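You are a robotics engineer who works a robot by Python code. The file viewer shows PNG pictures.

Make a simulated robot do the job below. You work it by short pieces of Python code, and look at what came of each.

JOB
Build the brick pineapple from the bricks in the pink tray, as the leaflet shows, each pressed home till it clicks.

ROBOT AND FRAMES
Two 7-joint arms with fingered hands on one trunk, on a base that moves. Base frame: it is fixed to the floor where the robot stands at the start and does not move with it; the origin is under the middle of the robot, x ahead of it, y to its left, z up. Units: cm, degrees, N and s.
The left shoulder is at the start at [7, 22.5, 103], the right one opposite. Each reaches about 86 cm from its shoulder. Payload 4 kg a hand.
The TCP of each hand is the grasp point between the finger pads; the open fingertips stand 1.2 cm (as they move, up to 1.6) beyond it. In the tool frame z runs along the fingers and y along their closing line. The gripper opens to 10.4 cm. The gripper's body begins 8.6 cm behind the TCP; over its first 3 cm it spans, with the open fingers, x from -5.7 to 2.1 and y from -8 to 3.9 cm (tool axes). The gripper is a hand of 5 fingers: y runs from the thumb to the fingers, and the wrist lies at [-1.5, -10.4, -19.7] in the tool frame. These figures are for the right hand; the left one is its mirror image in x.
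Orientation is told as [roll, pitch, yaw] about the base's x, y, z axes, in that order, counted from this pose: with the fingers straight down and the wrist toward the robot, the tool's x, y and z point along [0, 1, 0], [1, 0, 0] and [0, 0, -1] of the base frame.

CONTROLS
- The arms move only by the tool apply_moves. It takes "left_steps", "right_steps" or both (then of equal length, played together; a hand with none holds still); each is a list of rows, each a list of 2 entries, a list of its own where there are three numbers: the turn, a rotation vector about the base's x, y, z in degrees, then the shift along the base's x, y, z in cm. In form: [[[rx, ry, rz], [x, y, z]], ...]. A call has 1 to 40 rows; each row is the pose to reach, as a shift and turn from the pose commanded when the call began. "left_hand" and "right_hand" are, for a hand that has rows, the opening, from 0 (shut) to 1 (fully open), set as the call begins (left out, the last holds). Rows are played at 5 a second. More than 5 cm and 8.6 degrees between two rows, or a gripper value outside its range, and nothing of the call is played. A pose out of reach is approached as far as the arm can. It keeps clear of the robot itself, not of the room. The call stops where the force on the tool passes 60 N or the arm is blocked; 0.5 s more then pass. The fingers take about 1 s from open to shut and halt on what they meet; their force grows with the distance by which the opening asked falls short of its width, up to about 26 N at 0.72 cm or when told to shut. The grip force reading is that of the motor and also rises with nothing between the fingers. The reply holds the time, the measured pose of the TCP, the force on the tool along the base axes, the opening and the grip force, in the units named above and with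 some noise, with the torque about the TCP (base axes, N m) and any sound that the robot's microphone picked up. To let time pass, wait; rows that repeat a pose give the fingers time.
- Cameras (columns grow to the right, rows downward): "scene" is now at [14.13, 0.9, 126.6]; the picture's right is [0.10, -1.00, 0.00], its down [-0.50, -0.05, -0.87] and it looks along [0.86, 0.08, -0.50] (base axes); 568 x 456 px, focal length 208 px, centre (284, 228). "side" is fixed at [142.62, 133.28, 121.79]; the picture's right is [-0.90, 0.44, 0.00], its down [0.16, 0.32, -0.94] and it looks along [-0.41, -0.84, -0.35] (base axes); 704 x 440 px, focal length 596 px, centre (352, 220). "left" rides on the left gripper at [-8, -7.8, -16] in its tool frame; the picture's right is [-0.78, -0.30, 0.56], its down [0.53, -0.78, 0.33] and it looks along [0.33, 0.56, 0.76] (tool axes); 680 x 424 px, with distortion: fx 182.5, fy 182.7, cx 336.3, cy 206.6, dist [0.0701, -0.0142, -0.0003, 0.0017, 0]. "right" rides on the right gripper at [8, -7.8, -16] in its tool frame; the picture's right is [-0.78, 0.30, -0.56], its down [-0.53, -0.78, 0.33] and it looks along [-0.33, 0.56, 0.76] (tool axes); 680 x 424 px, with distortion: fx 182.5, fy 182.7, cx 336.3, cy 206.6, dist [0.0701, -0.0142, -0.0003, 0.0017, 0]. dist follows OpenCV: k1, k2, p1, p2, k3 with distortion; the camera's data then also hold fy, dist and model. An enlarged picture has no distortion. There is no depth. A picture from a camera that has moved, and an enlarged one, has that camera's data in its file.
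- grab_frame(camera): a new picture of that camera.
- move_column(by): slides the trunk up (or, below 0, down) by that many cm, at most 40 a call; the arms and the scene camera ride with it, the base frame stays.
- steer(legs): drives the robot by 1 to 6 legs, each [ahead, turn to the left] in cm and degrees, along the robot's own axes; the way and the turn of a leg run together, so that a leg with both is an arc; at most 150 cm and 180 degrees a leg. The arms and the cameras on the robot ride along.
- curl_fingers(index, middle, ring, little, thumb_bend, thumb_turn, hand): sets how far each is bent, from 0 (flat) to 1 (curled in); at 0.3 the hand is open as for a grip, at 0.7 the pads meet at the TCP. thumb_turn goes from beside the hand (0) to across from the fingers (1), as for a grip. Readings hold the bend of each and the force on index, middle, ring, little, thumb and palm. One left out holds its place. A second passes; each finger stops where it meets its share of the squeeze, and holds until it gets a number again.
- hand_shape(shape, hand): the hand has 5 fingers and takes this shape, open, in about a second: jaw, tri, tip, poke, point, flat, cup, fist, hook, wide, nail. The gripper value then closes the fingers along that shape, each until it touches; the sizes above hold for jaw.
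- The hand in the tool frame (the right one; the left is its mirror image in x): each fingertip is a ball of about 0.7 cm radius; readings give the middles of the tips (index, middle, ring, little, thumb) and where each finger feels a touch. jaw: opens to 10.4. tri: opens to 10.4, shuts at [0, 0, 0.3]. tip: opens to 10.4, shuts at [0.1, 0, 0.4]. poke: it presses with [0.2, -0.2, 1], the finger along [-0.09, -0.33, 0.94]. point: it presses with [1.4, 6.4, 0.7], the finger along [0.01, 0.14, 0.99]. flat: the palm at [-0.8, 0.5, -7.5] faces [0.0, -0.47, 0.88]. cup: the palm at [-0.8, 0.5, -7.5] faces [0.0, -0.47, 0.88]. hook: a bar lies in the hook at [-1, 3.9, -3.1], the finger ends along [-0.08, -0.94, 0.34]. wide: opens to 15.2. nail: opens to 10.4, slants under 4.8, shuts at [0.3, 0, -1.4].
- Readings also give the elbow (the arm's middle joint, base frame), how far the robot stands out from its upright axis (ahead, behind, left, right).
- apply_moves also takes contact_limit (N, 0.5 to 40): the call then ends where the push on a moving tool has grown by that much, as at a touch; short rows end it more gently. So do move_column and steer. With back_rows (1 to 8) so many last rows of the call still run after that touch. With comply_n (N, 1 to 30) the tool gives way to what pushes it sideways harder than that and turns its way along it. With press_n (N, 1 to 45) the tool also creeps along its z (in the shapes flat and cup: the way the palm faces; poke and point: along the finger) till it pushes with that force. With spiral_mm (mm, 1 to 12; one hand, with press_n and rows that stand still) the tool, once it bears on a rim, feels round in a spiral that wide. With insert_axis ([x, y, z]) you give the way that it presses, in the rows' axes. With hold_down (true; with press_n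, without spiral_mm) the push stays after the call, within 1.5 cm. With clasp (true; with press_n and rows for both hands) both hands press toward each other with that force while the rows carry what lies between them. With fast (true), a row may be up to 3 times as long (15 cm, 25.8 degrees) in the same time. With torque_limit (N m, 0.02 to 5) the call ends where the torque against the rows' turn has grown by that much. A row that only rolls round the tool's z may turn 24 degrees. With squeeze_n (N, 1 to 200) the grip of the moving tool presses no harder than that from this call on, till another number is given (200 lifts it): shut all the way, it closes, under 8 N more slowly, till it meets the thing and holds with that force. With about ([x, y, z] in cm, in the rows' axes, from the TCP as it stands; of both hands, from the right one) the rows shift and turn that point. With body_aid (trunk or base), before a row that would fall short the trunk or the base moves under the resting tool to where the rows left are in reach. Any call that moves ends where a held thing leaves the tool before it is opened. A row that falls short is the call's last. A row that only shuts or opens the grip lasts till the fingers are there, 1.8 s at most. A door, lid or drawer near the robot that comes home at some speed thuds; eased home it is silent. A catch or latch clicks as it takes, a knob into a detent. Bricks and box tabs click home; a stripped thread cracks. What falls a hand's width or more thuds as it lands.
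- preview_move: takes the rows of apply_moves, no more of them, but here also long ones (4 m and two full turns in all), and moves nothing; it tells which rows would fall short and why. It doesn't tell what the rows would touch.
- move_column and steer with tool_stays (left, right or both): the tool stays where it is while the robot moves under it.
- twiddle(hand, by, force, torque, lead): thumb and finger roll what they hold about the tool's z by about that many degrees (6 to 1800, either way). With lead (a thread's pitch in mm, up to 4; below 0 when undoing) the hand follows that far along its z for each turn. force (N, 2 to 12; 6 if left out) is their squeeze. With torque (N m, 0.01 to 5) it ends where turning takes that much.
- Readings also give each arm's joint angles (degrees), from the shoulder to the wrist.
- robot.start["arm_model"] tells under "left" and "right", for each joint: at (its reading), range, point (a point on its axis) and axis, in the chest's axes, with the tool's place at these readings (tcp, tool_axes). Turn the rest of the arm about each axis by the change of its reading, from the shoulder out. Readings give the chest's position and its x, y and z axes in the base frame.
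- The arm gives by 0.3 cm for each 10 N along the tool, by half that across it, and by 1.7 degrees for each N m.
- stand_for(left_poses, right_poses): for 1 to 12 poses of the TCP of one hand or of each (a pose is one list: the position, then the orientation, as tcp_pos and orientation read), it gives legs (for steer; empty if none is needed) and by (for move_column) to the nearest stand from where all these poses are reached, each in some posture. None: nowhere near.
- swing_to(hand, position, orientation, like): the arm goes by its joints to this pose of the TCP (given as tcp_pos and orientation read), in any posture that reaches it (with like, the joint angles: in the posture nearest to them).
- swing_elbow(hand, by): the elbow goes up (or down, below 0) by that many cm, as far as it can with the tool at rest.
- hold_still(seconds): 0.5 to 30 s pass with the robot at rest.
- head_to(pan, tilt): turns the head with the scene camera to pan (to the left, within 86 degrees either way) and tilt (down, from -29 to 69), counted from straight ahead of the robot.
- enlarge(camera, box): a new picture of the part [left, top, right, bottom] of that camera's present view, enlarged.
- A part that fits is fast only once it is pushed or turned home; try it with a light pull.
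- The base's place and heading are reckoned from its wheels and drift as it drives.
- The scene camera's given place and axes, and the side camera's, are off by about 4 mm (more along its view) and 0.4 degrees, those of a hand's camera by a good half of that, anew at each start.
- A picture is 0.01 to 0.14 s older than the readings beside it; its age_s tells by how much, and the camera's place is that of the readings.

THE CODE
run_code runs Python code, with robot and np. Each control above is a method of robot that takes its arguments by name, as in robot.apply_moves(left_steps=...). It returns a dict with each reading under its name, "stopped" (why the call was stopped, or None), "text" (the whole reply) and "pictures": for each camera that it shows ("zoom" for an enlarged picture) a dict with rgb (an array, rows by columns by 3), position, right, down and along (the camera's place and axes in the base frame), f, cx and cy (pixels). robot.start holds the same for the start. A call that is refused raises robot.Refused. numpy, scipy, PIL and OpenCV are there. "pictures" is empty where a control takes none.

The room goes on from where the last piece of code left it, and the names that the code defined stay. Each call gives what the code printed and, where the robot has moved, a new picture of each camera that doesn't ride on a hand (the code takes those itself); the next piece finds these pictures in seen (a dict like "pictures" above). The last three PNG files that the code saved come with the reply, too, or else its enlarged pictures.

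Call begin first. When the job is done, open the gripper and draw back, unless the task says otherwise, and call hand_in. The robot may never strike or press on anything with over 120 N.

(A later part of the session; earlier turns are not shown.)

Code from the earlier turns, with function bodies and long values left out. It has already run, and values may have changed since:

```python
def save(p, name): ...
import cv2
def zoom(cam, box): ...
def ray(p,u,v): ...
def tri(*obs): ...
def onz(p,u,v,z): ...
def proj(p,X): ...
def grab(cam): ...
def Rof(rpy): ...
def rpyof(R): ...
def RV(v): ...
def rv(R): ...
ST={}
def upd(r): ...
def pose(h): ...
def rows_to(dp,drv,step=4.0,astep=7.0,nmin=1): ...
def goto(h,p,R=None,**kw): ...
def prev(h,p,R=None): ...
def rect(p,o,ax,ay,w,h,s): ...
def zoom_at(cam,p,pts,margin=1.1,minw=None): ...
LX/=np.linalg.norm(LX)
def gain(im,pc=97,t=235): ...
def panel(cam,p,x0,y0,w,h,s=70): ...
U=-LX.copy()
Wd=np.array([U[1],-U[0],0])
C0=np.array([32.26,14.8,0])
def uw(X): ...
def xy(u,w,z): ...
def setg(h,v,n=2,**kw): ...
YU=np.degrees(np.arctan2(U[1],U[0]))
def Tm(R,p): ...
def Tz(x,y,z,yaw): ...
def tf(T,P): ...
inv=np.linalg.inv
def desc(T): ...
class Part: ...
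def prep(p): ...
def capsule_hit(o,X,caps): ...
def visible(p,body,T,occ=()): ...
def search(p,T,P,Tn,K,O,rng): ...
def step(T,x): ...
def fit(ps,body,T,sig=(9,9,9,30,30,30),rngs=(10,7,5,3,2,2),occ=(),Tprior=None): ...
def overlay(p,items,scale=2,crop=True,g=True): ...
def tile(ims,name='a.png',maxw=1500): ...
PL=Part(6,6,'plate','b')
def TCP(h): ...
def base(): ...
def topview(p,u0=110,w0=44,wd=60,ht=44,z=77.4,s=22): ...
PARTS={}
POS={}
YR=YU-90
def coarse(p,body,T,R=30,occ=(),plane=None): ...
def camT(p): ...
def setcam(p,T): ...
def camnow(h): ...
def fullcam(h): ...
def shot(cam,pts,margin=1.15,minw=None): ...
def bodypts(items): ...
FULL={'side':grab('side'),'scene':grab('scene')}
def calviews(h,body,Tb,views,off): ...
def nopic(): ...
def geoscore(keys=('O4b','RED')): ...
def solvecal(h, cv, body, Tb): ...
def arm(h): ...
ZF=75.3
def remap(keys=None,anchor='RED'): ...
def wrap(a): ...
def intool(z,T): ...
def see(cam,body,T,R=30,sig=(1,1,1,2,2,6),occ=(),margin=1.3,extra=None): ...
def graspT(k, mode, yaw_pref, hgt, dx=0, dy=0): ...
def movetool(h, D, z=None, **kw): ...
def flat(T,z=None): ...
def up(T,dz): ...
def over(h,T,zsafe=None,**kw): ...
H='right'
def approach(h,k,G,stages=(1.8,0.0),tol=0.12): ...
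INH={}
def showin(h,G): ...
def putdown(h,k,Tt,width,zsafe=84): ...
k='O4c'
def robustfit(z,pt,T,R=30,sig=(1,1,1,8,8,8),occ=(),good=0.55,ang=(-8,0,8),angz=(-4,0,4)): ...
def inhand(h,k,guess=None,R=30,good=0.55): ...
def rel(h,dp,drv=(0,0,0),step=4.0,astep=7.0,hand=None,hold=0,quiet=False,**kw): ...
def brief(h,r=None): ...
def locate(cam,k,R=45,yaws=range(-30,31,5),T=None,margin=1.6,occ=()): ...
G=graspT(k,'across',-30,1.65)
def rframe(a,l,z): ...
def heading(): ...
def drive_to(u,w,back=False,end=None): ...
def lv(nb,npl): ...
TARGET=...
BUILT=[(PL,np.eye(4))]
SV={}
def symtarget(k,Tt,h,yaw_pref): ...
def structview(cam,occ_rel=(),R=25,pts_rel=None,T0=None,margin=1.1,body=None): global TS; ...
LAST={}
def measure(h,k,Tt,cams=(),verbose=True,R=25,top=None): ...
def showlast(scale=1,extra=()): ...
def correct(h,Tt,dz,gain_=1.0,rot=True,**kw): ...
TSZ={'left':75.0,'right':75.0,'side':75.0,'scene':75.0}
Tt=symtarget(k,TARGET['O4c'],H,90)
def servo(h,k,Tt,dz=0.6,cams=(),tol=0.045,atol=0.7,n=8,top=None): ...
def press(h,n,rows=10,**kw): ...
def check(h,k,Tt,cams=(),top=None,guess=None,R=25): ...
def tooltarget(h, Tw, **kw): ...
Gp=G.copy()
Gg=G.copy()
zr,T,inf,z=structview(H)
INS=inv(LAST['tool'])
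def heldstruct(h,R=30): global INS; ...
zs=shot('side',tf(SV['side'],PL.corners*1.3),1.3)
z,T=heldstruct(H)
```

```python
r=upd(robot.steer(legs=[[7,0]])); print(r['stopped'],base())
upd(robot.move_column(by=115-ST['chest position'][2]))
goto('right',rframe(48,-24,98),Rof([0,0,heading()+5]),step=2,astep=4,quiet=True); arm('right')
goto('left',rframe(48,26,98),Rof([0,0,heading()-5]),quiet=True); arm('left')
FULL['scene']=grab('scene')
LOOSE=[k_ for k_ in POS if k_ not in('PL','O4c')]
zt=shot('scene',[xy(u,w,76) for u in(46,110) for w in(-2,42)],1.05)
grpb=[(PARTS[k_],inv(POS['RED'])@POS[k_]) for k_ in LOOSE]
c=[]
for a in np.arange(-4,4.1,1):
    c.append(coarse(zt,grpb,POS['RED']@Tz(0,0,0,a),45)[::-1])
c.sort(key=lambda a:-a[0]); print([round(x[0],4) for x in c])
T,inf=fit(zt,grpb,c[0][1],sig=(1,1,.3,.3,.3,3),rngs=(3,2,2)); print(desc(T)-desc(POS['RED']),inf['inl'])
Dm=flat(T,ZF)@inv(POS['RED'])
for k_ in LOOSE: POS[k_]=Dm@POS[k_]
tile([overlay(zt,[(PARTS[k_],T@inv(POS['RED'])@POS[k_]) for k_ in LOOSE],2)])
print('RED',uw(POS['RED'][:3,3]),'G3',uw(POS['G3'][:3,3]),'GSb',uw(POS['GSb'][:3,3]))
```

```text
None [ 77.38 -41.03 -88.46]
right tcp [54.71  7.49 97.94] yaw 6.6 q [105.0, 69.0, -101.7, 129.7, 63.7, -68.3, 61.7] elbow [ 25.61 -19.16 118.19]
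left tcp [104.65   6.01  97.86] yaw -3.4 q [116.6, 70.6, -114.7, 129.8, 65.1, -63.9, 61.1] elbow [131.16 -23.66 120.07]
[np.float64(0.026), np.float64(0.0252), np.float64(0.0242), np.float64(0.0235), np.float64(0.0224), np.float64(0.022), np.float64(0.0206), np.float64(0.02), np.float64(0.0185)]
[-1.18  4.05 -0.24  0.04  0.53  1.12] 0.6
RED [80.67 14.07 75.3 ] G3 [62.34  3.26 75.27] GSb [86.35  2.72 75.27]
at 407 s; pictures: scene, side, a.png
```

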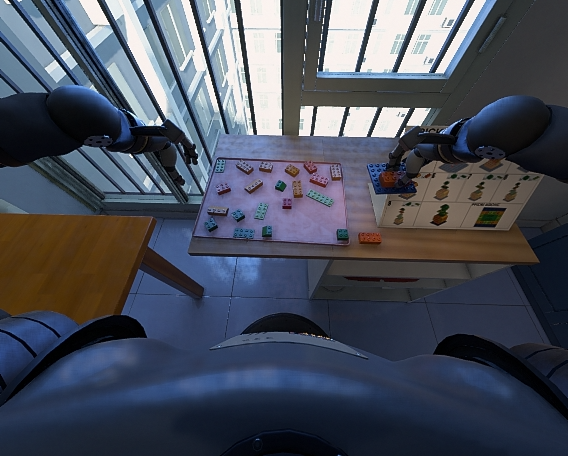

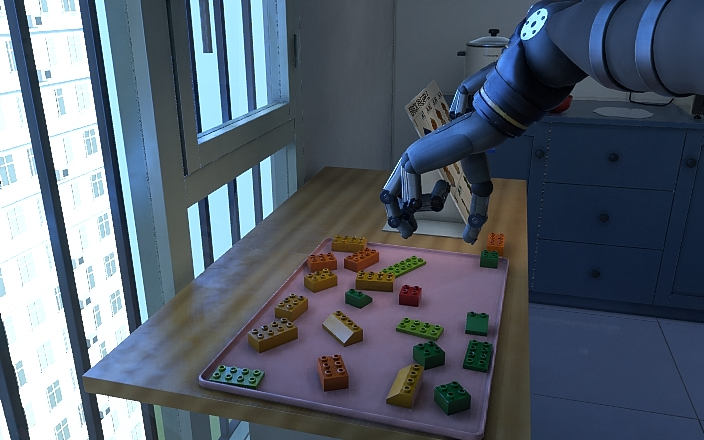

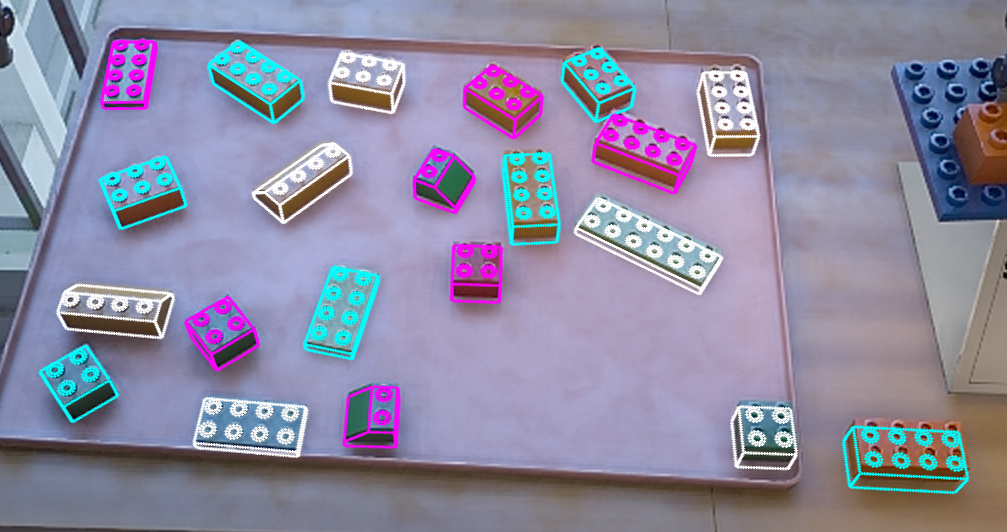

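```python
def shiftframe(Dm):
    global C0,U,Wd,YU,YR
    C0=tf(Dm,C0); C0[2]=0; U=Dm[:3,:3]@U; Wd=Dm[:3,:3]@Wd; YU=np.degrees(np.arctan2(U[1],U[0])); YR=YU-90
shiftframe(Dm); print(base())
Tbuild=Tz(*xy(70.5,10.6,0)[:2],ZF,YR-90)
over(H,up(Tbuild,4)@inv(INS),90); arm(H)
ims=[]; ds=[]
for k_ in('RED','GSb','Y4c'):
    P_=POS[k_].copy(); T,inf,z=locate(H,k_,R=45,yaws=(0,)); ds.append(POS[k_][:3,3]-P_[:3,3]); print(ds[-1],desc(POS[k_])[5]-desc(P_)[5]); ims.append(overlay(z,[(PARTS[k_],T)],1))
tile(ims)
```

```text
[ 76.19 -37.56 -89.58]
right tcp [70.57  9.13 81.51] yaw -0.2 q [85.4, 29.0, -112.2, 120.5, 36.1, -78.6, 105.6] elbow [ 39.86  -0.54 111.64]
 located RED [78.36 17.18 75.3 ] -88.8 0.98
[-0.38  0.26  0.  ] -0.17186498019177066
 located GSb [84.29  5.96 75.34] 1.6 0.75
[-0.35  0.27  0.  ] -0.2292442041661289
 located Y4c [74.9  23.89 75.34] -173.1 0.95
[-0.43  0.25  0.  ] -0.27654189806756335
at 410 s; pictures: scene, side, a.png
```

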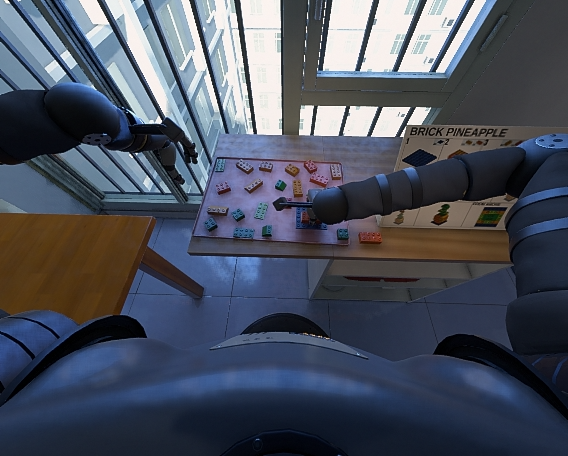

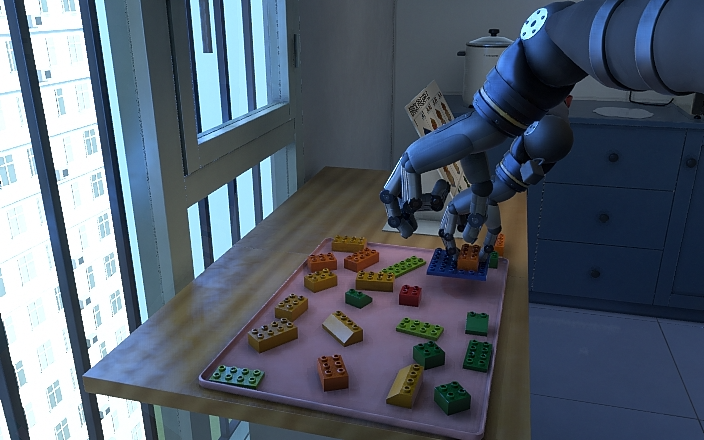

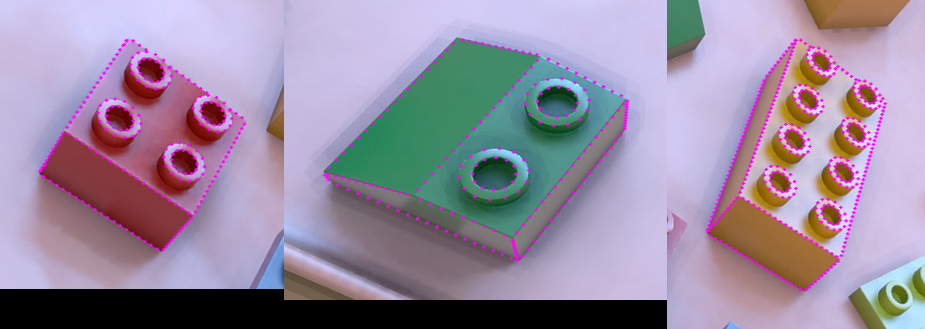

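```python
Dm=Tz(-0.39,0.26,0,0)
for k_ in LOOSE:
    if k_ not in('RED','GSb','Y4c'): POS[k_]=Dm@POS[k_]
shiftframe(Dm)
Tbuild=Tz(*xy(70.5,10.6,0)[:2],ZF,YR-90)
z,T=heldstruct(H)
goto(H,(up(Tbuild,1.0)@inv(INS))[:3,3],(Tbuild@inv(INS))[:3,:3],quiet=True,step=1.5)
r=rel(H,[0,0,-1.6],step=0.1,contact_limit=2.5)
setg(H,5.0/10.4,n=3); rel(H,[0,0,4],step=1,quiet=True)
TS=Tbuild.copy(); TSZ.update(left=ZF,right=ZF,scene=ZF,side=ZF)
zr,T,inf,z=structview(H,R=35); print(uw(T[:3,3]),desc(T)[3:]-[0,0,YR-90],inf['inl']); o1=overlay(z,[(BUILT,T)],1)
goto('left',xy(120,-12,100),Rof([0,0,YR+25]),quiet=True); arm('left')
C0t=np.array([32.26,14.8,0]); Ut=-LX; Wt=np.array([Ut[1],-Ut[0],0])
def true_from_uw(u,w,z): return C0t+Ut*u+Wt*w+[0,0,z]
Ds=grab('side'); tile([o1,gain(rect(Ds,true_from_uw(80,20,76.35),-Ut,-Wt,20,20,25),99.5)])
```

```text
held model [70.55 10.85 79.1 ] [ -0.68  -0.66 -89.97] 0.66 tool in model [-0.07 -1.56  2.3 ]
t=413.3 r uw=[70.53  8.92 77.74] F=[0.5 0.7 0.2] T=[0.   0.03 0.  ] w=2.29 ff=[6.0, 5.0, 10.9]
   | stopped in row 12 (right hand): the force on the tool changed by as much as was asked
[70.34 10.49 75.57] [ 0.15 -0.09  0.58] 0.81
left tcp [110.08   1.21  98.75] yaw 7.8 q [122.5, 94.8, -111.7, 143.8, 66.1, -78.2, 58.4] elbow [132.22 -30.63 113.95]
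at 418 s; pictures: scene, side, a.png
```

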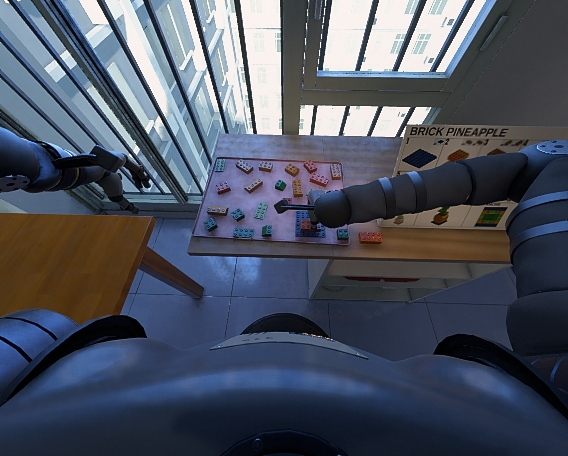

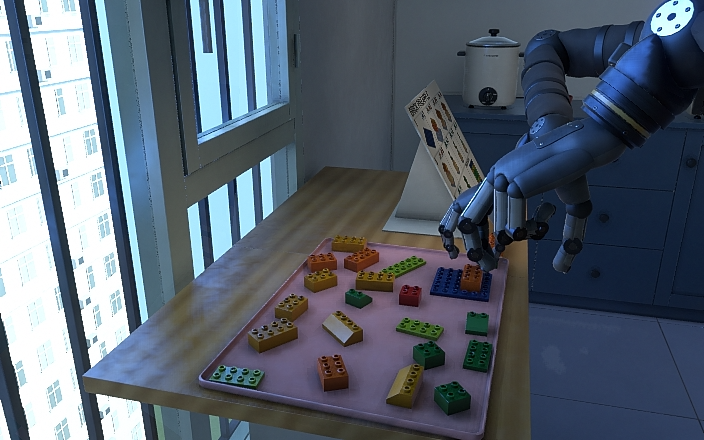

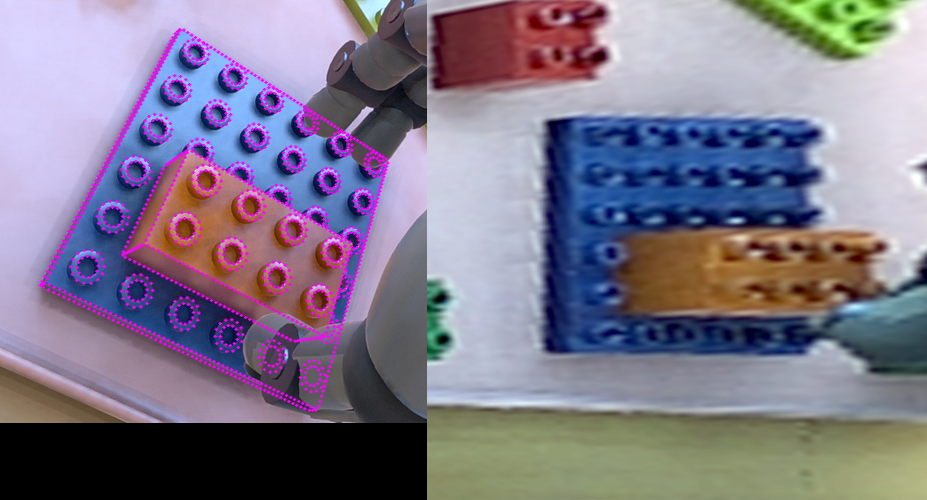

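```python
goto('left',xy(126,4,100),Rof([0,0,YR+20]),quiet=True); arm('left')
goto('left',xy(141,-12,100),Rof([0,0,YR+50]),quiet=True); arm('left')
SV['side']=Tz(*true_from_uw(80-(685-427)/25,20-235/25,0)[:2],ZF,np.degrees(np.arctan2(-Ut[1],-Ut[0]))-0.5)
zr,T,inf,z=structview('side',R=40); print(desc(T),inf['inl']); o1=overlay(z,[(BUILT,T)],1)
tile([o1])
```

```text
left tcp [125.99   3.84 100.16] yaw 19.7 q [126.1, 104.5, -109.8, 122.2, 68.4, -77.9, 37.7] elbow [131.32 -35.13 110.44]
left tcp [140.76 -11.96 100.12] yaw 50.2 q [125.8, 128.0, -94.3, 118.1, 59.3, -90.9, 31.8] elbow [126.59 -45.54 103.84]
[  85.5    59.44   75.33   -0.16   -0.03 -131.92] 0.93
at 421 s; pictures: scene, side, a.png
```

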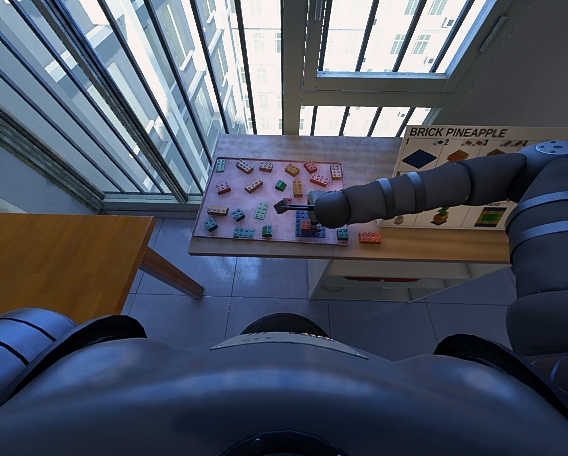

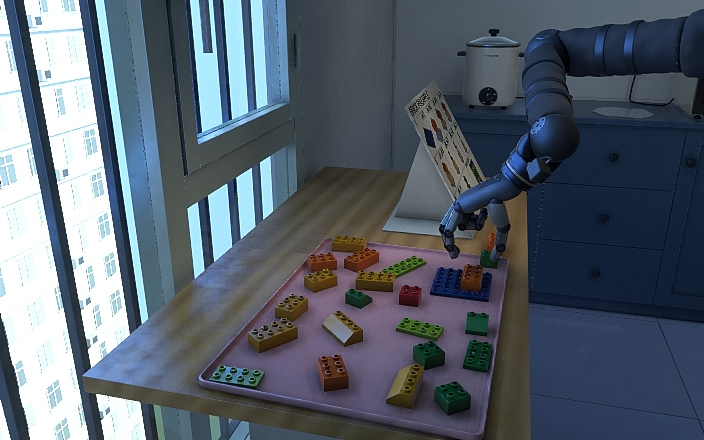

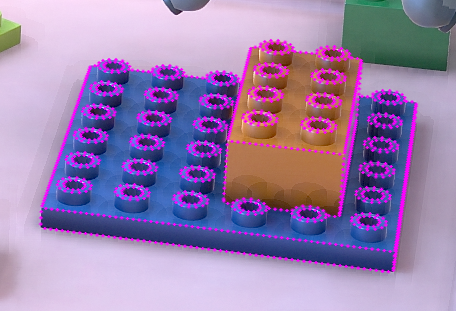

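```python
LOOSE=[k_ for k_ in POS if k_ not in('PL','O4c')]
def clearance(k,G,opening,tips=None):
    Tw=POS[k]@G; y=opening/2+0.7; out=[]
    tips=tips or [(0.87,y),(-0.87,y),(0,-y)]
    for x,yy in tips:
        c=tf(Tw,[x,yy,0.35]); best=(9,'')
        for j,(pt,T) in [(j,(PARTS[j],POS[j])) for j in LOOSE if j!=k]+[('model',(PL,TS))]:
            q=tf(inv(T),c); d=np.hypot(max(abs(q[0])-pt.a,0),max(abs(q[1])-pt.b,0))-0.75
            if d<best[0]: best=(round(float(d),2),j)
        out.append((best,np.round(uw(c)[:2],1).tolist()))
    return out
def hover(h,k,G,opening,zsafe):
    setg(h,opening/10.4,n=1)
    r=over(h,up(POS[k]@G,4.5),zsafe); arm(h)
k='Y4c'; G=graspT(k,'ends',0,1.7); print(clearance(k,G,7.8))
hover(H,k,G,7.8,83)
T,inf,z=locate(H,k,yaws=(0,))
ok=approach(H,k,G); print(ok)
INH[H]=inv(G)
for wv in (6.6,6.2,5.85):
    r=setg(H,wv/10.4,n=3,squeeze_n=14); brief(H,r)
    T,inf,z=inhand(H,k); showin(H,G)
print(ST['right_fingertips'],ST.get('right_touch'),ST['right_gripper_force'])
tile([overlay(z,[(PARTS[k],T)],1,False)])
```

```text
[((1.21, 'Y3b'), [76.4, 28.8]), ((1.68, 'Y3b'), [74.6, 29.0]), ((1.78, 'RED'), [74.4, 19.8])]
right tcp [74.98 24.25 81.52] yaw 6.8 q [84.5, 18.8, -107.2, 86.5, 46.8, -58.3, 80.3] elbow [ 45.73   2.11 111.38]
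 located Y4c [74.93 24.37 75.39] -173.1 0.93
 approach 1.8 inl 0.94 move [-0.08  0.19  2.73] [-0.01 -0.32 -0.13]
 approach 0.0 inl 0.94 move [ 0.15 -0.03  1.65] [-0.04  0.18  0.28]
 at grasp: rest [-0.06 -0.09  0.08] [-0.07 -0.3  -0.17] 0.94
True
t=428.4 r uw=[75.1  24.43 77.17] F=[ 0.5 -0.1 -0.2] T=[-0.03 -0.01  0.  ] w=6.58 ff=[0.0, 0.1, 0.0]
 tool in brick [-0.09 -0.06  1.81] turn [-0.63 -0.44 -0.25]
t=429.5 r uw=[75.06 24.53 77.12] F=[ 0.2 -0.3  0.4] T=[ 0.01  0.01 -0.02] w=6.16 ff=[0.1, 0.1, 0.1]
 tool in brick [-0.04 -0.05  1.86] turn [-0.65 -0.39 -0.35]
t=430.8 r uw=[75.06 24.66 77.45] F=[ 0.4 -1.2  2.3] T=[0.05 0.02 0.05] w=5.84 ff=[0.0, 0.0, 0.0]
 tool in brick [-0.02 -0.04  2.03] turn [-0.67 -0.13 -0.2 ]
[[0.9, 3.61, 0.41], [-0.93, 3.68, 0.43], [-2.43, -0.6, -6.13], [-3.74, -0.73, -6.63], [0.03, -3.68, 0.35]] [[0.91, 1.54, 0.42], [-0.71, 1.57, 0.51], None, None, [0.0, -1.63, 0.34]] 0.5
at 431 s; pictures: scene, side, a.png
```

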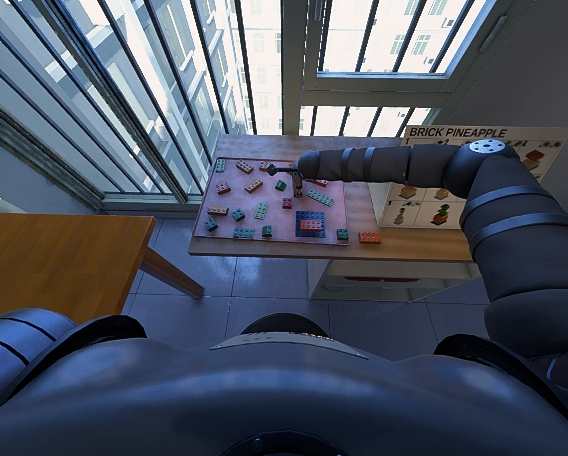

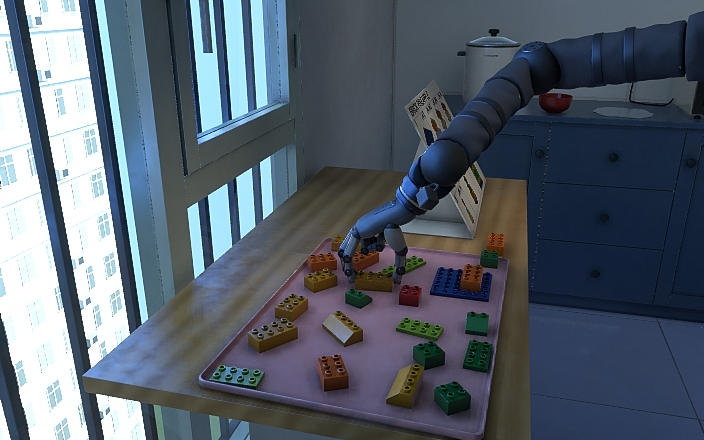

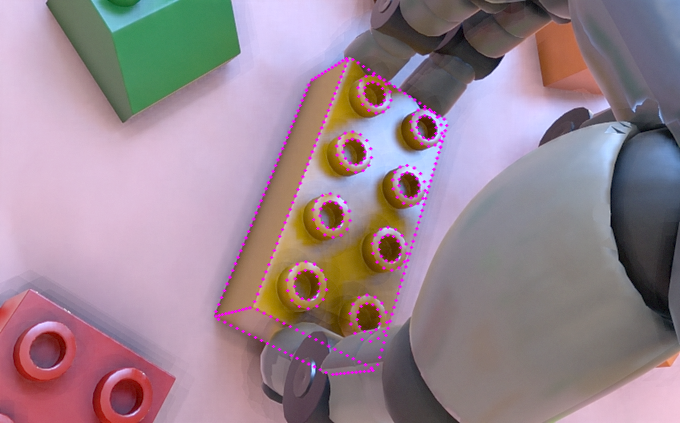

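```python
def w2s(T): return SV['side']@inv(TS)@T
def sidezoom(T,half=4.0,dz=1.5):
    c=w2s(T)[:3,3]+[0,0,dz]; z=shot('side',[c+half*np.array(FULL['side']['right'])*a for a in(-1,1)],1.0)
    return z
def big(z,s=2):
    im=np.asarray(z['rgb']); return cv2.resize((255*np.clip(im/max(60,np.percentile(im,99.5)),0,1)**0.6).astype(np.uint8),None,fx=s,fy=s,interpolation=cv2.INTER_CUBIC)
zs=sidezoom(POS[k]); 
r=upd(robot.hold_still(seconds=1)); brief(H,r); T,inf,z=inhand(H,k); showin(H,G)
tile([big(zs)[100:750,250:1200]])
```

```text
t=431.8 r uw=[75.05 24.66 77.43] F=[ 0.8 -0.3  2.1] T=[ 0.    0.05 -0.01] w=5.84 ff=[0.0, 0.0, 0.0]
 tool in brick [-0.01 -0.02  1.99] turn [-0.67 -0.18 -0.43]
at 432 s; pictures: scene, side, a.png
```

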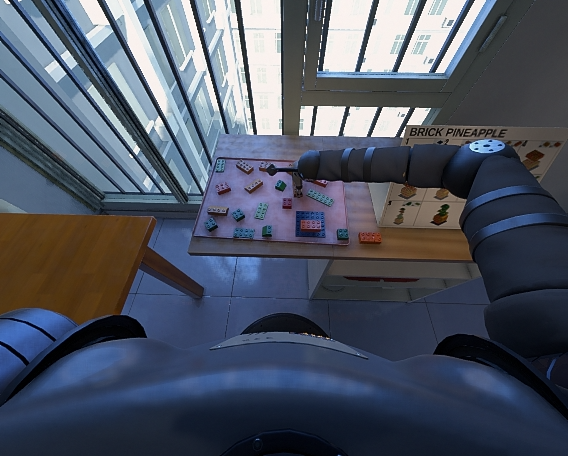

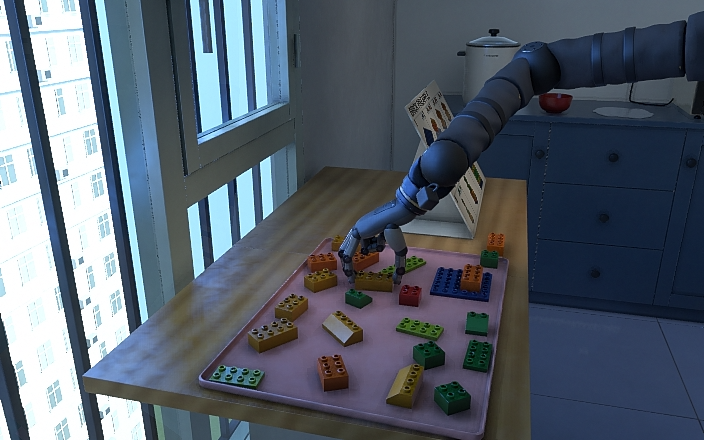

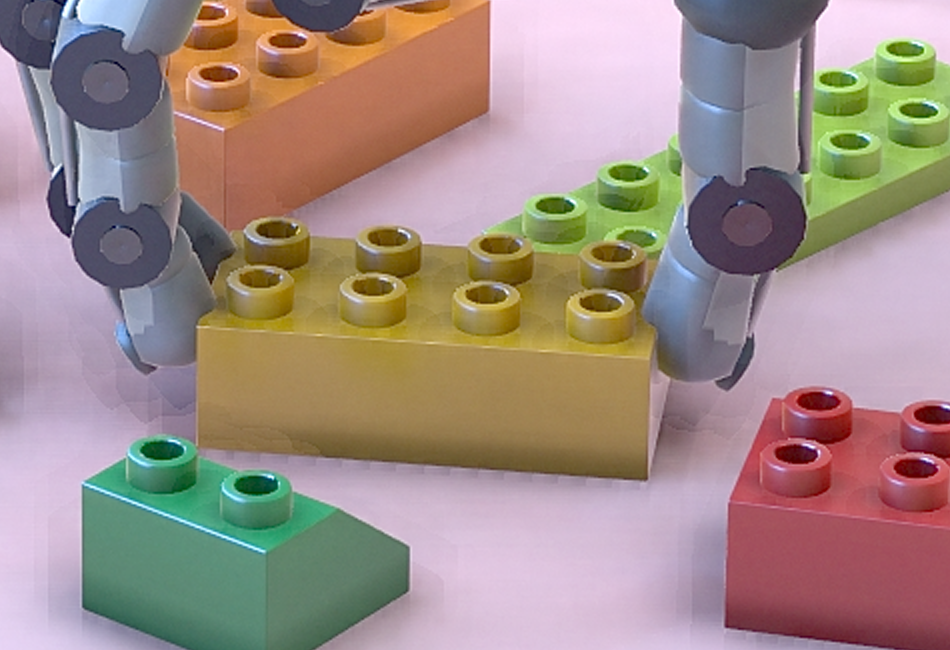

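```python
setg(H,7.6/10.4,n=3)
G=graspT(k,'ends',0,1.5)
ok=approach(H,k,G,stages=(0.0,)); print(ok)
def close(h,k,G,seq=(5,10)):
    INH[h]=inv(G)
    for sq in seq:
        r=setg(h,0,n=3,squeeze_n=sq); brief(h,r)
    T,inf,z=inhand(h,k); showin(h,G)
def lift(h,k,G,dz=4):
    r=rel(h,[0,0,dz],step=0.8,hold=2)
    T,inf,z=inhand(h,k); showin(h,G); print('  inl',inf['inl'],'bottom z',T[2,3]); return T,inf,z
close(H,k,G); T,inf,z=lift(H,k,G)
for i in range(3):
    upd(robot.hold_still(seconds=1.5)); T,inf,z=inhand(H,k); showin(H,G)
print(ST['right_fingertips'],ST.get('right_touch'),ST['right_gripper_force'])
tile([overlay(z,[(PARTS[k],T)],1,False)])
```

```text
approach 0.0 inl 0.89 move [-0.03 -0.1   0.42] [-0.09 -0.29 -0.48]
 at grasp: rest [ 0.06 -0.02 -0.16] [0.46 0.3  0.05] 0.9
True
t=436.6 r uw=[75.14 24.62 77.26] F=[ 2.4 -1.4  8.3] T=[-0.1  -0.22 -0.08] w=5.41 ff=[0.3, 0.1, 0.3]
t=437.7 r uw=[74.98 24.39 77.16] F=[ 1.2 -2.4  6.9] T=[-0.23 -0.43 -0.06] w=5.28 ff=[3.1, 1.3, 4.7]
 tool in brick [ 0.34 -0.01  1.82] turn [-0.55 -0.59 -0.16]
t=439.4 r uw=[75.1  24.45 80.96] F=[0.4 0.2 0.8] T=[0.   0.   0.01] w=4.85 ff=[6.1, 4.0, 10.1]
 tool in brick [0.38 0.07 1.8 ] turn [-1.08  0.3  -2.01]
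  inl 0.62 bottom z 79.30788181548954
 tool in brick [0.38 0.06 1.8 ] turn [-1.04  0.15 -2.1 ]
 tool in brick [0.38 0.08 1.8 ] turn [-1.1   0.44 -1.54]
 tool in brick [0.38 0.08 1.8 ] turn [-1.12  0.37 -1.59]
[[1.09, 2.04, 0.54], [-0.92, 2.15, 0.46], [-2.52, -0.53, -6.55], [-3.65, -0.43, -7.0], [0.03, -4.49, 0.3]] [[1.0, 1.9, 0.53], [-0.73, 1.99, 0.59], None, None, [0.14, -4.35, 0.27]] 10.5
at 444 s; pictures: scene, side, a.png
```

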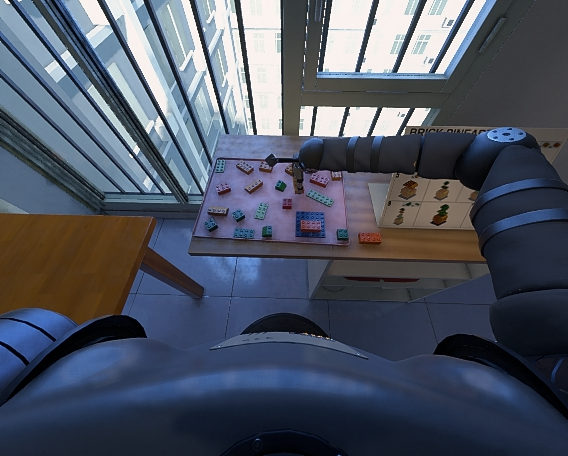

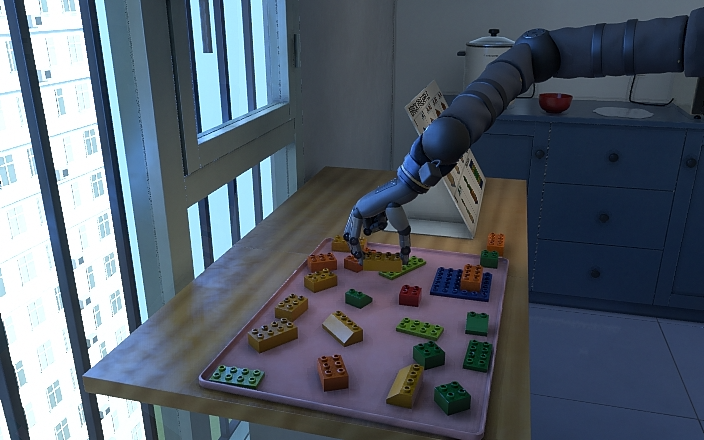

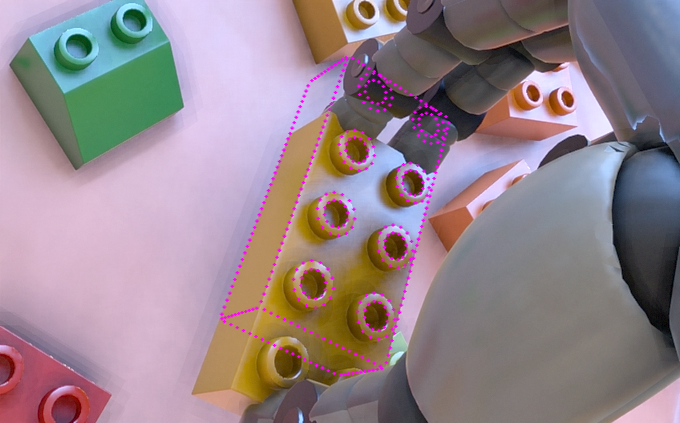

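```python
def tipshift(h):
    ft=np.array(ST[h+'_fingertips']); n=2 if ST[h+'_shape']=='tri' else 1
    return (ft[:n,1].mean()+ft[4,1])/2
def inhand(h,k,guess=None,R=30,good=0.55,tips=True):
    g=(INH[h] if guess is None else guess).copy()
    if tips and abs(g[1,3]-GY[h]-tipshift(h))>0.25: g[1,3]=tipshift(h)+GY[h]
    z=shot(h,tf(TCP(h)@g,PARTS[k].corners),1.3)
    T,inf=robustfit(z,PARTS[k],z['tcp']@g,R,good=good); INH[h]=intool(z,T)
    return T,inf,z
GY={'left':0,'right':0}
T,inf,z=inhand(H,k); showin(H,G); print(inf['inl']); o1=overlay(z,[(PARTS[k],T)],1)
Tt=symtarget(k,TARGET['Y_2'],H,90)
over(H,TS@up(Tt,3.2)@inv(INH[H]),83); arm(H)
T,inf,z=inhand(H,k); showin(H,G)
E=measure(H,k,Tt,['side']); showlast(1,[o1])
```

```text
tool in brick [-1.23  0.09  1.78] turn [-1.16  0.33 -1.63]
0.79
right tcp [71.54 12.24 81.02] yaw 88.9 q [83.2, 35.9, -106.5, 94.4, 110.5, -39.8, -44.4] elbow [ 36.48  -2.09 111.44]
 tool in brick [-1.25  0.09  1.78] turn [-0.99  0.43 -1.5 ]
 err [ 0.08 -0.01  3.35 -0.44 -0.16 -0.14] hand only [ 0.06  0.01  3.32 -0.34 -0.12 -0.16] r:0.86/0.75 side:0.93 joint:0.62
at 448 s; pictures: scene, side, a.png
```

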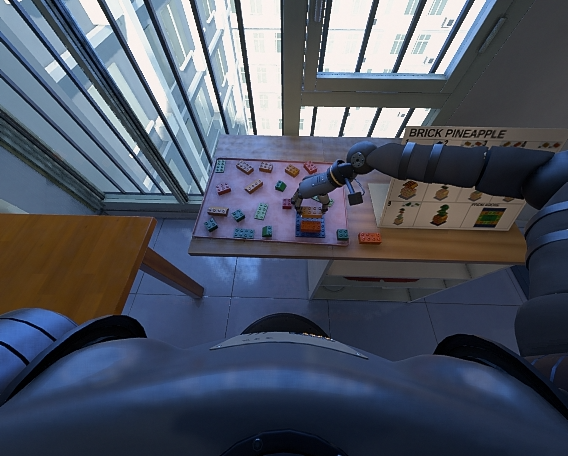

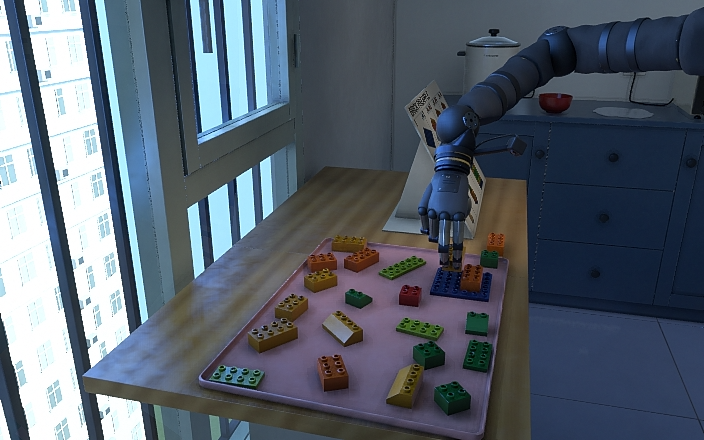

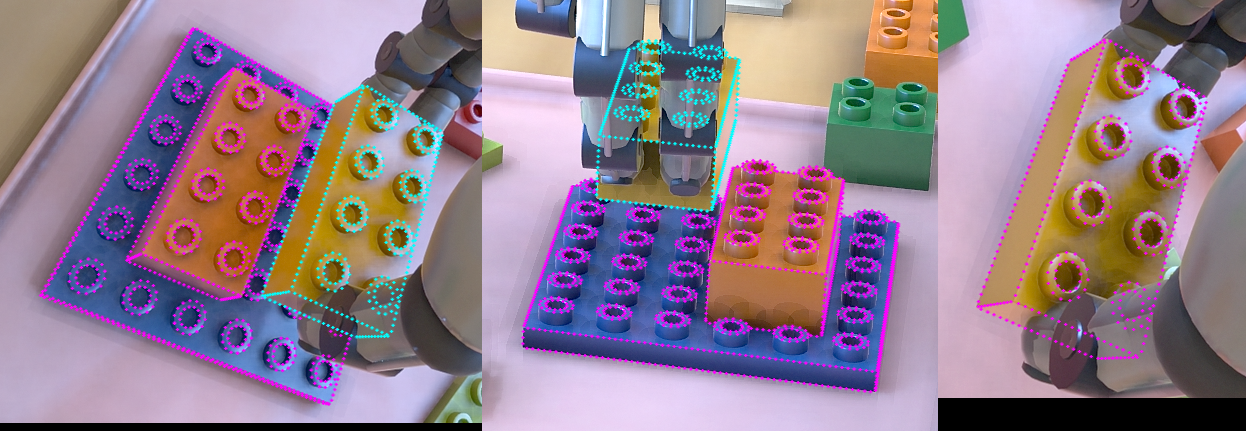

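```python
def shifted(Tt,off): T=Tt.copy(); T[:2,3]+=off; return T
def seat(h,k,Tt,off=(0,0),cams=(),top=None,dz=0.65):
    off=np.array(off,float)
    if np.any(off!=0):
        measure(h,k,Tt,cams,top=top)
        r=correct(h,shifted(Tt,off),LAST['E'][2],contact_limit=3); measure(h,k,Tt,cams,top=top)
        r=correct(h,shifted(Tt,off),dz+0.1,contact_limit=3)
        if r['stopped']: return False
    ok=servo(h,k,Tt,dz,cams,top=top); print(' servo',ok)
    return ok
ok=seat(H,k,Tt,(0,0.3))
if ok:
    r=rel(H,[0,0,-0.7],step=0.05,contact_limit=2)
    E=measure(H,k,Tt,['side'])
showlast(1)
```

```text
err [ 0.07  0.    3.33 -0.32 -0.19 -0.18]  r:0.85/0.74
 err [0.04 0.34 3.24 0.08 0.03 0.07]  r:0.85/0.77
 err [-0.08  0.28  0.85 -0.98  0.23  0.34]  r:0.87/0.74
 err [-0.02 -0.02  0.68  0.21  0.06 -0.18]  r:0.85/0.74
 servo True
t=453.9 r uw=[71.89 12.07 78.11] F=[1.  2.  8.1] T=[ 0.23 -0.17 -0.02] w=4.91 ff=[4.8, 3.3, 8.5]
 err [-0.12  0.18  0.41 -0.69 -0.08 -0.54] hand only [-0.12  0.19  0.4  -0.59 -0.07 -0.59] r:0.83/0.76 side:0.85 joint:0.59
at 454 s; pictures: scene, side, a.png
```

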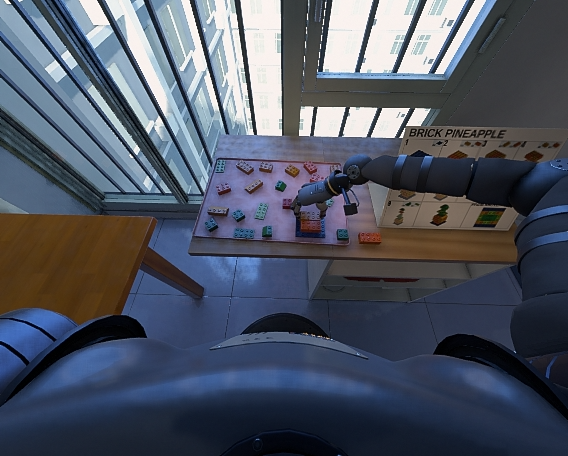

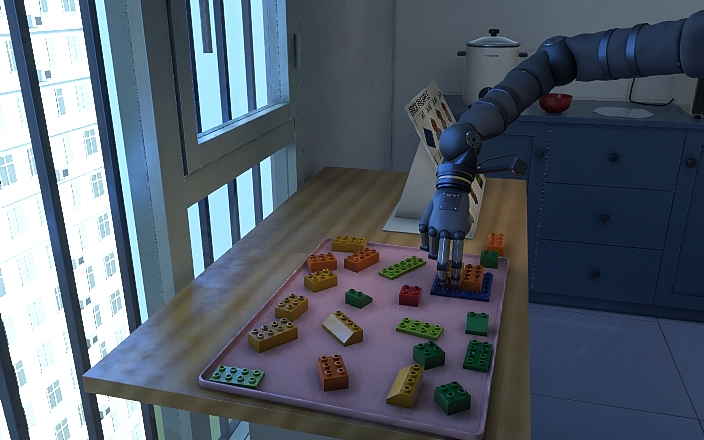

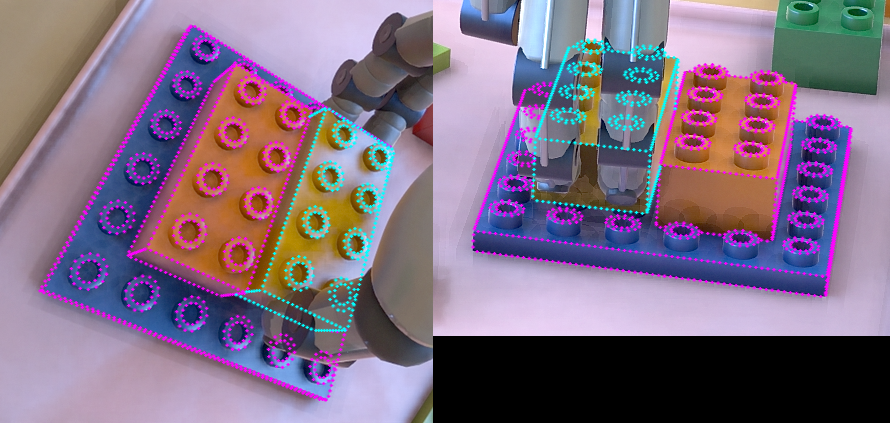

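```python
r=press(H,2,4); E=measure(H,k,Tt); ts0=TS.copy()
def slide(h,Tt,n=2.0,rows=4):
    Trel=LAST['Trel']; Rw=LAST['TSh'][:3,:3]; tool=LAST['tool']
    dyaw=-desc(inv(Tt)@Trel)[5]; dR=RV([0,0,dyaw]); c=Trel[:3,3]; want=Tt[:3,3].copy(); want[2]=c[2]
    dp=Rw@(want+dR@(tool[:3,3]-c)-tool[:3,3]); dp[2]=0
    rs=[[[0,0,float(dyaw*(i+1)/rows)],list(map(float,dp*(i+1)/rows))] for i in range(rows)]; rs+=[rs[-1]]*2
    r=upd(robot.apply_moves(**{h+'_steps':rs},press_n=n)); brief(h,r); return r
for i in range(3):
    slide(H,Tt); E=measure(H,k,Tt); print('  plate moved',TS[:3,3]-ts0[:3,3])
    if E[2]<0.38 and np.abs(E[:2]).max()<0.05: break
showlast(1)
```

```text
t=455.0 r uw=[71.69 12.   78.16] F=[0.2 0.4 2.2] T=[-0.1   0.06  0.  ] w=4.84 ff=[5.7, 3.8, 9.8]
 err [-0.07  0.19  0.4  -0.64 -0.12 -0.6 ]  r:0.86/0.74
t=456.4 r uw=[71.65 11.89 78.24] F=[0.6 1.1 5.9] T=[ 0.19 -0.18  0.01] w=4.89 ff=[4.5, 3.2, 8.4]
 err [ 0.01  0.02  0.34  0.44 -2.03 -0.19]  r:0.84/0.75
  plate moved [ 0.08  0.02 -0.05]
at 457 s; pictures: scene, side, a.png
```

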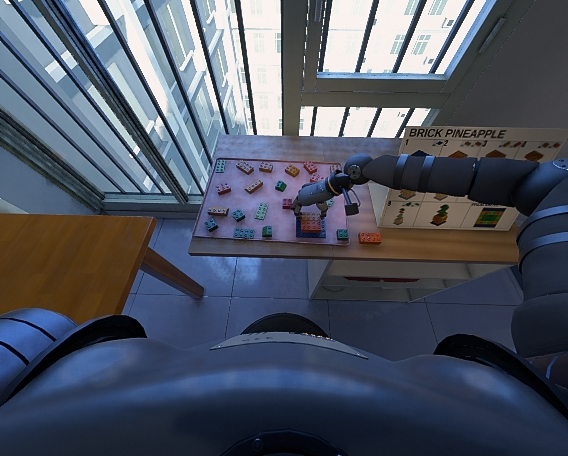

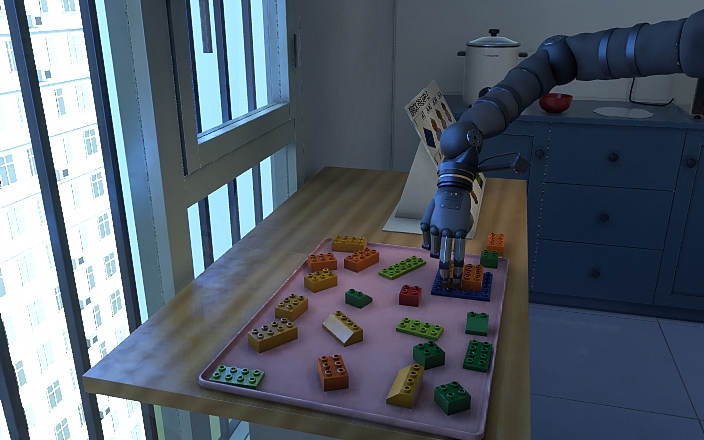

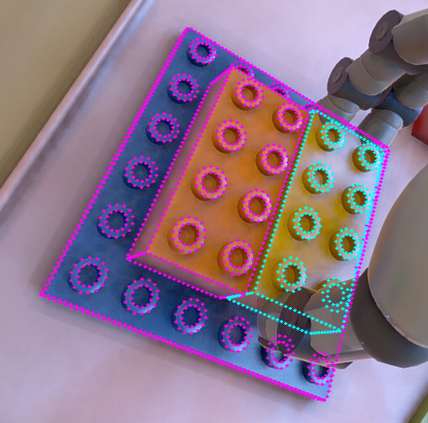

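```python
r=press(H,10,6); E=measure(H,k,Tt); r=press(H,1.5,4); ts0=TS.copy()
def release(h,d=0.13):
    b=ST[h+'_bend']; print(' bend',b)
    if ST[h+'_shape']=='tri': r=upd(robot.curl_fingers(index=b[0]-d,middle=b[1]-d,thumb_bend=b[4]-d,hand=h))
    else: r=upd(robot.curl_fingers(index=b[0]-d,thumb_bend=b[4]-d,hand=h))
    brief(h,r); print(' tips',ST[h+'_fingertips'],ST[h+'_shape'])
release(H)
E=check(H,k,Tt); print('  plate moved',TS[:3,3]-ts0[:3,3]); showlast(1)
```

```text
t=460.6 r uw=[71.74 11.83 77.87] F=[1.2 1.5 8.4] T=[ 0.15 -0.1  -0.02] w=4.85 ff=[4.4, 3.2, 8.9]
 err [-0.01  0.02  0.23  0.9  -2.01 -0.09]  r:0.82/0.8
t=462.6 r uw=[71.72 11.89 78.07] F=[1.4 0.3 3.1] T=[-0.1   0.15  0.04] w=4.86 ff=[0.0, 0.0, 0.0]
 bend [0.59, 0.58, 1.0, 1.0, 0.45, 0.99]
t=463.9 r uw=[71.67 11.88 77.92] F=[-0.9  0.3 -0.4] T=[ 0.02 -0.01 -0.04] w=7.74 ff=[0.1, 0.0, 0.0]
 tips [[0.6, 3.69, 0.55], [-1.14, 3.72, 0.44], [-2.56, -0.34, -6.59], [-3.68, -0.45, -7.09], [-0.39, -5.48, 0.28]] fingers
 check [-0.01  0.01  0.24  0.74 -2.07 -0.05] r:0.79 0.8 tool [-1.    0.1   1.89]
  plate moved [0.12 0.01 0.04]
at 464 s; pictures: scene, side, a.png
```

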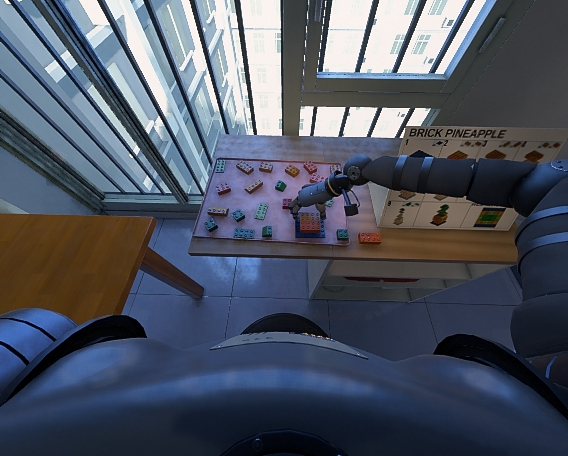

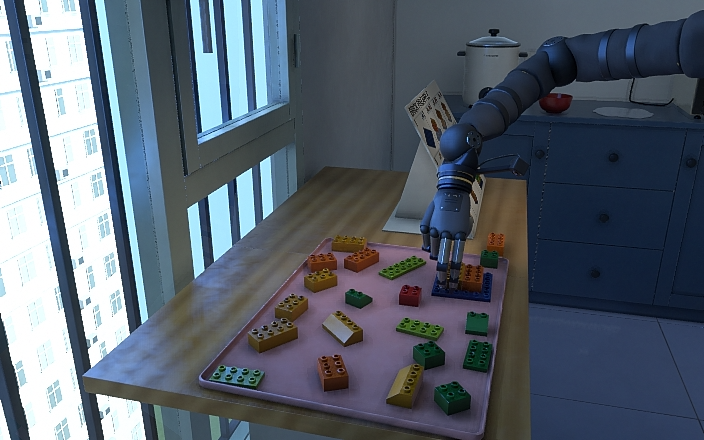

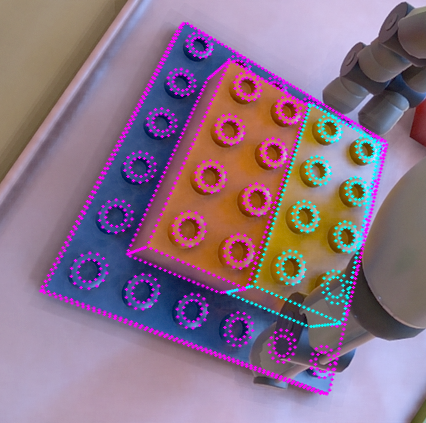

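```python
def topress(h,k,Tt,at=(0,0),yaw=None,opening=0.2,top=None):
    pt=PARTS[k]; ztop=Tt[2,3]+pt.h+0.43+0.35
    dz=ztop+1.18+0.6-LAST['tool'][2,3]
    if dz>0: rel(h,[0,0,dz],step=0.8,quiet=True)
    if ST[h+'_shape']!='tri': upd(robot.hand_shape(shape='tri',hand=h))
    setg(h,opening/10.4,n=2)
    a=rpyof(LAST['tool'][:3,:3])[2]; a=round(a/90)*90 if yaw is None else yaw
    Tw=Tm(Rof([0,0,a]),[Tt[0,3]+at[0],Tt[1,3]+at[1],ztop+1.18+0.25])
    for i in range(3):
        check(h,k,Tt,top=top,guess=LAST['Trel'])
        e=Tw[:3,3]-LAST['tool'][:3,3]
        if np.abs(e[:2]).max()<0.12 and i>0: break
        tooltarget(h,Tw)
    r=rel(h,[0,0,-1.2],step=0.1,contact_limit=2.5,quiet=True)
    return r
topress(H,k,Tt)
for n in (10,20,28,35):
    r=press(H,n,6); print('   Ftool',pose(H)[1].T@np.array(ST['right_contact_force']))
    if 'click' in r['text']: break
E=check(H,k,Tt,['side']); showlast(1)
```

```text
check [-0.01  0.03  0.24  1.13 -2.05 -0.09] r:0.82 0.81 tool [-0.96  0.08  4.49]
 check [-0.01  0.03  0.24  1.22 -1.98 -0.07] r:0.83 0.66 tool [-0.06  0.06  4.11]
t=476.1 r uw=[70.84 11.96 79.32] F=[2.7 0.  3.4] T=[-0.08  0.27  0.02] w=0.0 ff=[0.0, 0.0, 0.0]
   Ftool [-2.12  1.71 -3.38]
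t=477.6 r uw=[70.96 11.93 78.94] F=[ 0.  -0.8 19.5] T=[ 0.09  0.02 -0.01] w=0.0 ff=[9.9, 0.0, 20.5]
   | heard: click
   Ftool [ -0.63  -0.36 -19.5 ]
 check [-0.02  0.01 -0.01 -0.05  0.33  0.01] r:0.82 side:0.92 0.74 tool [-0.47  0.58  2.85]
at 478 s; pictures: scene, side, a.png
```

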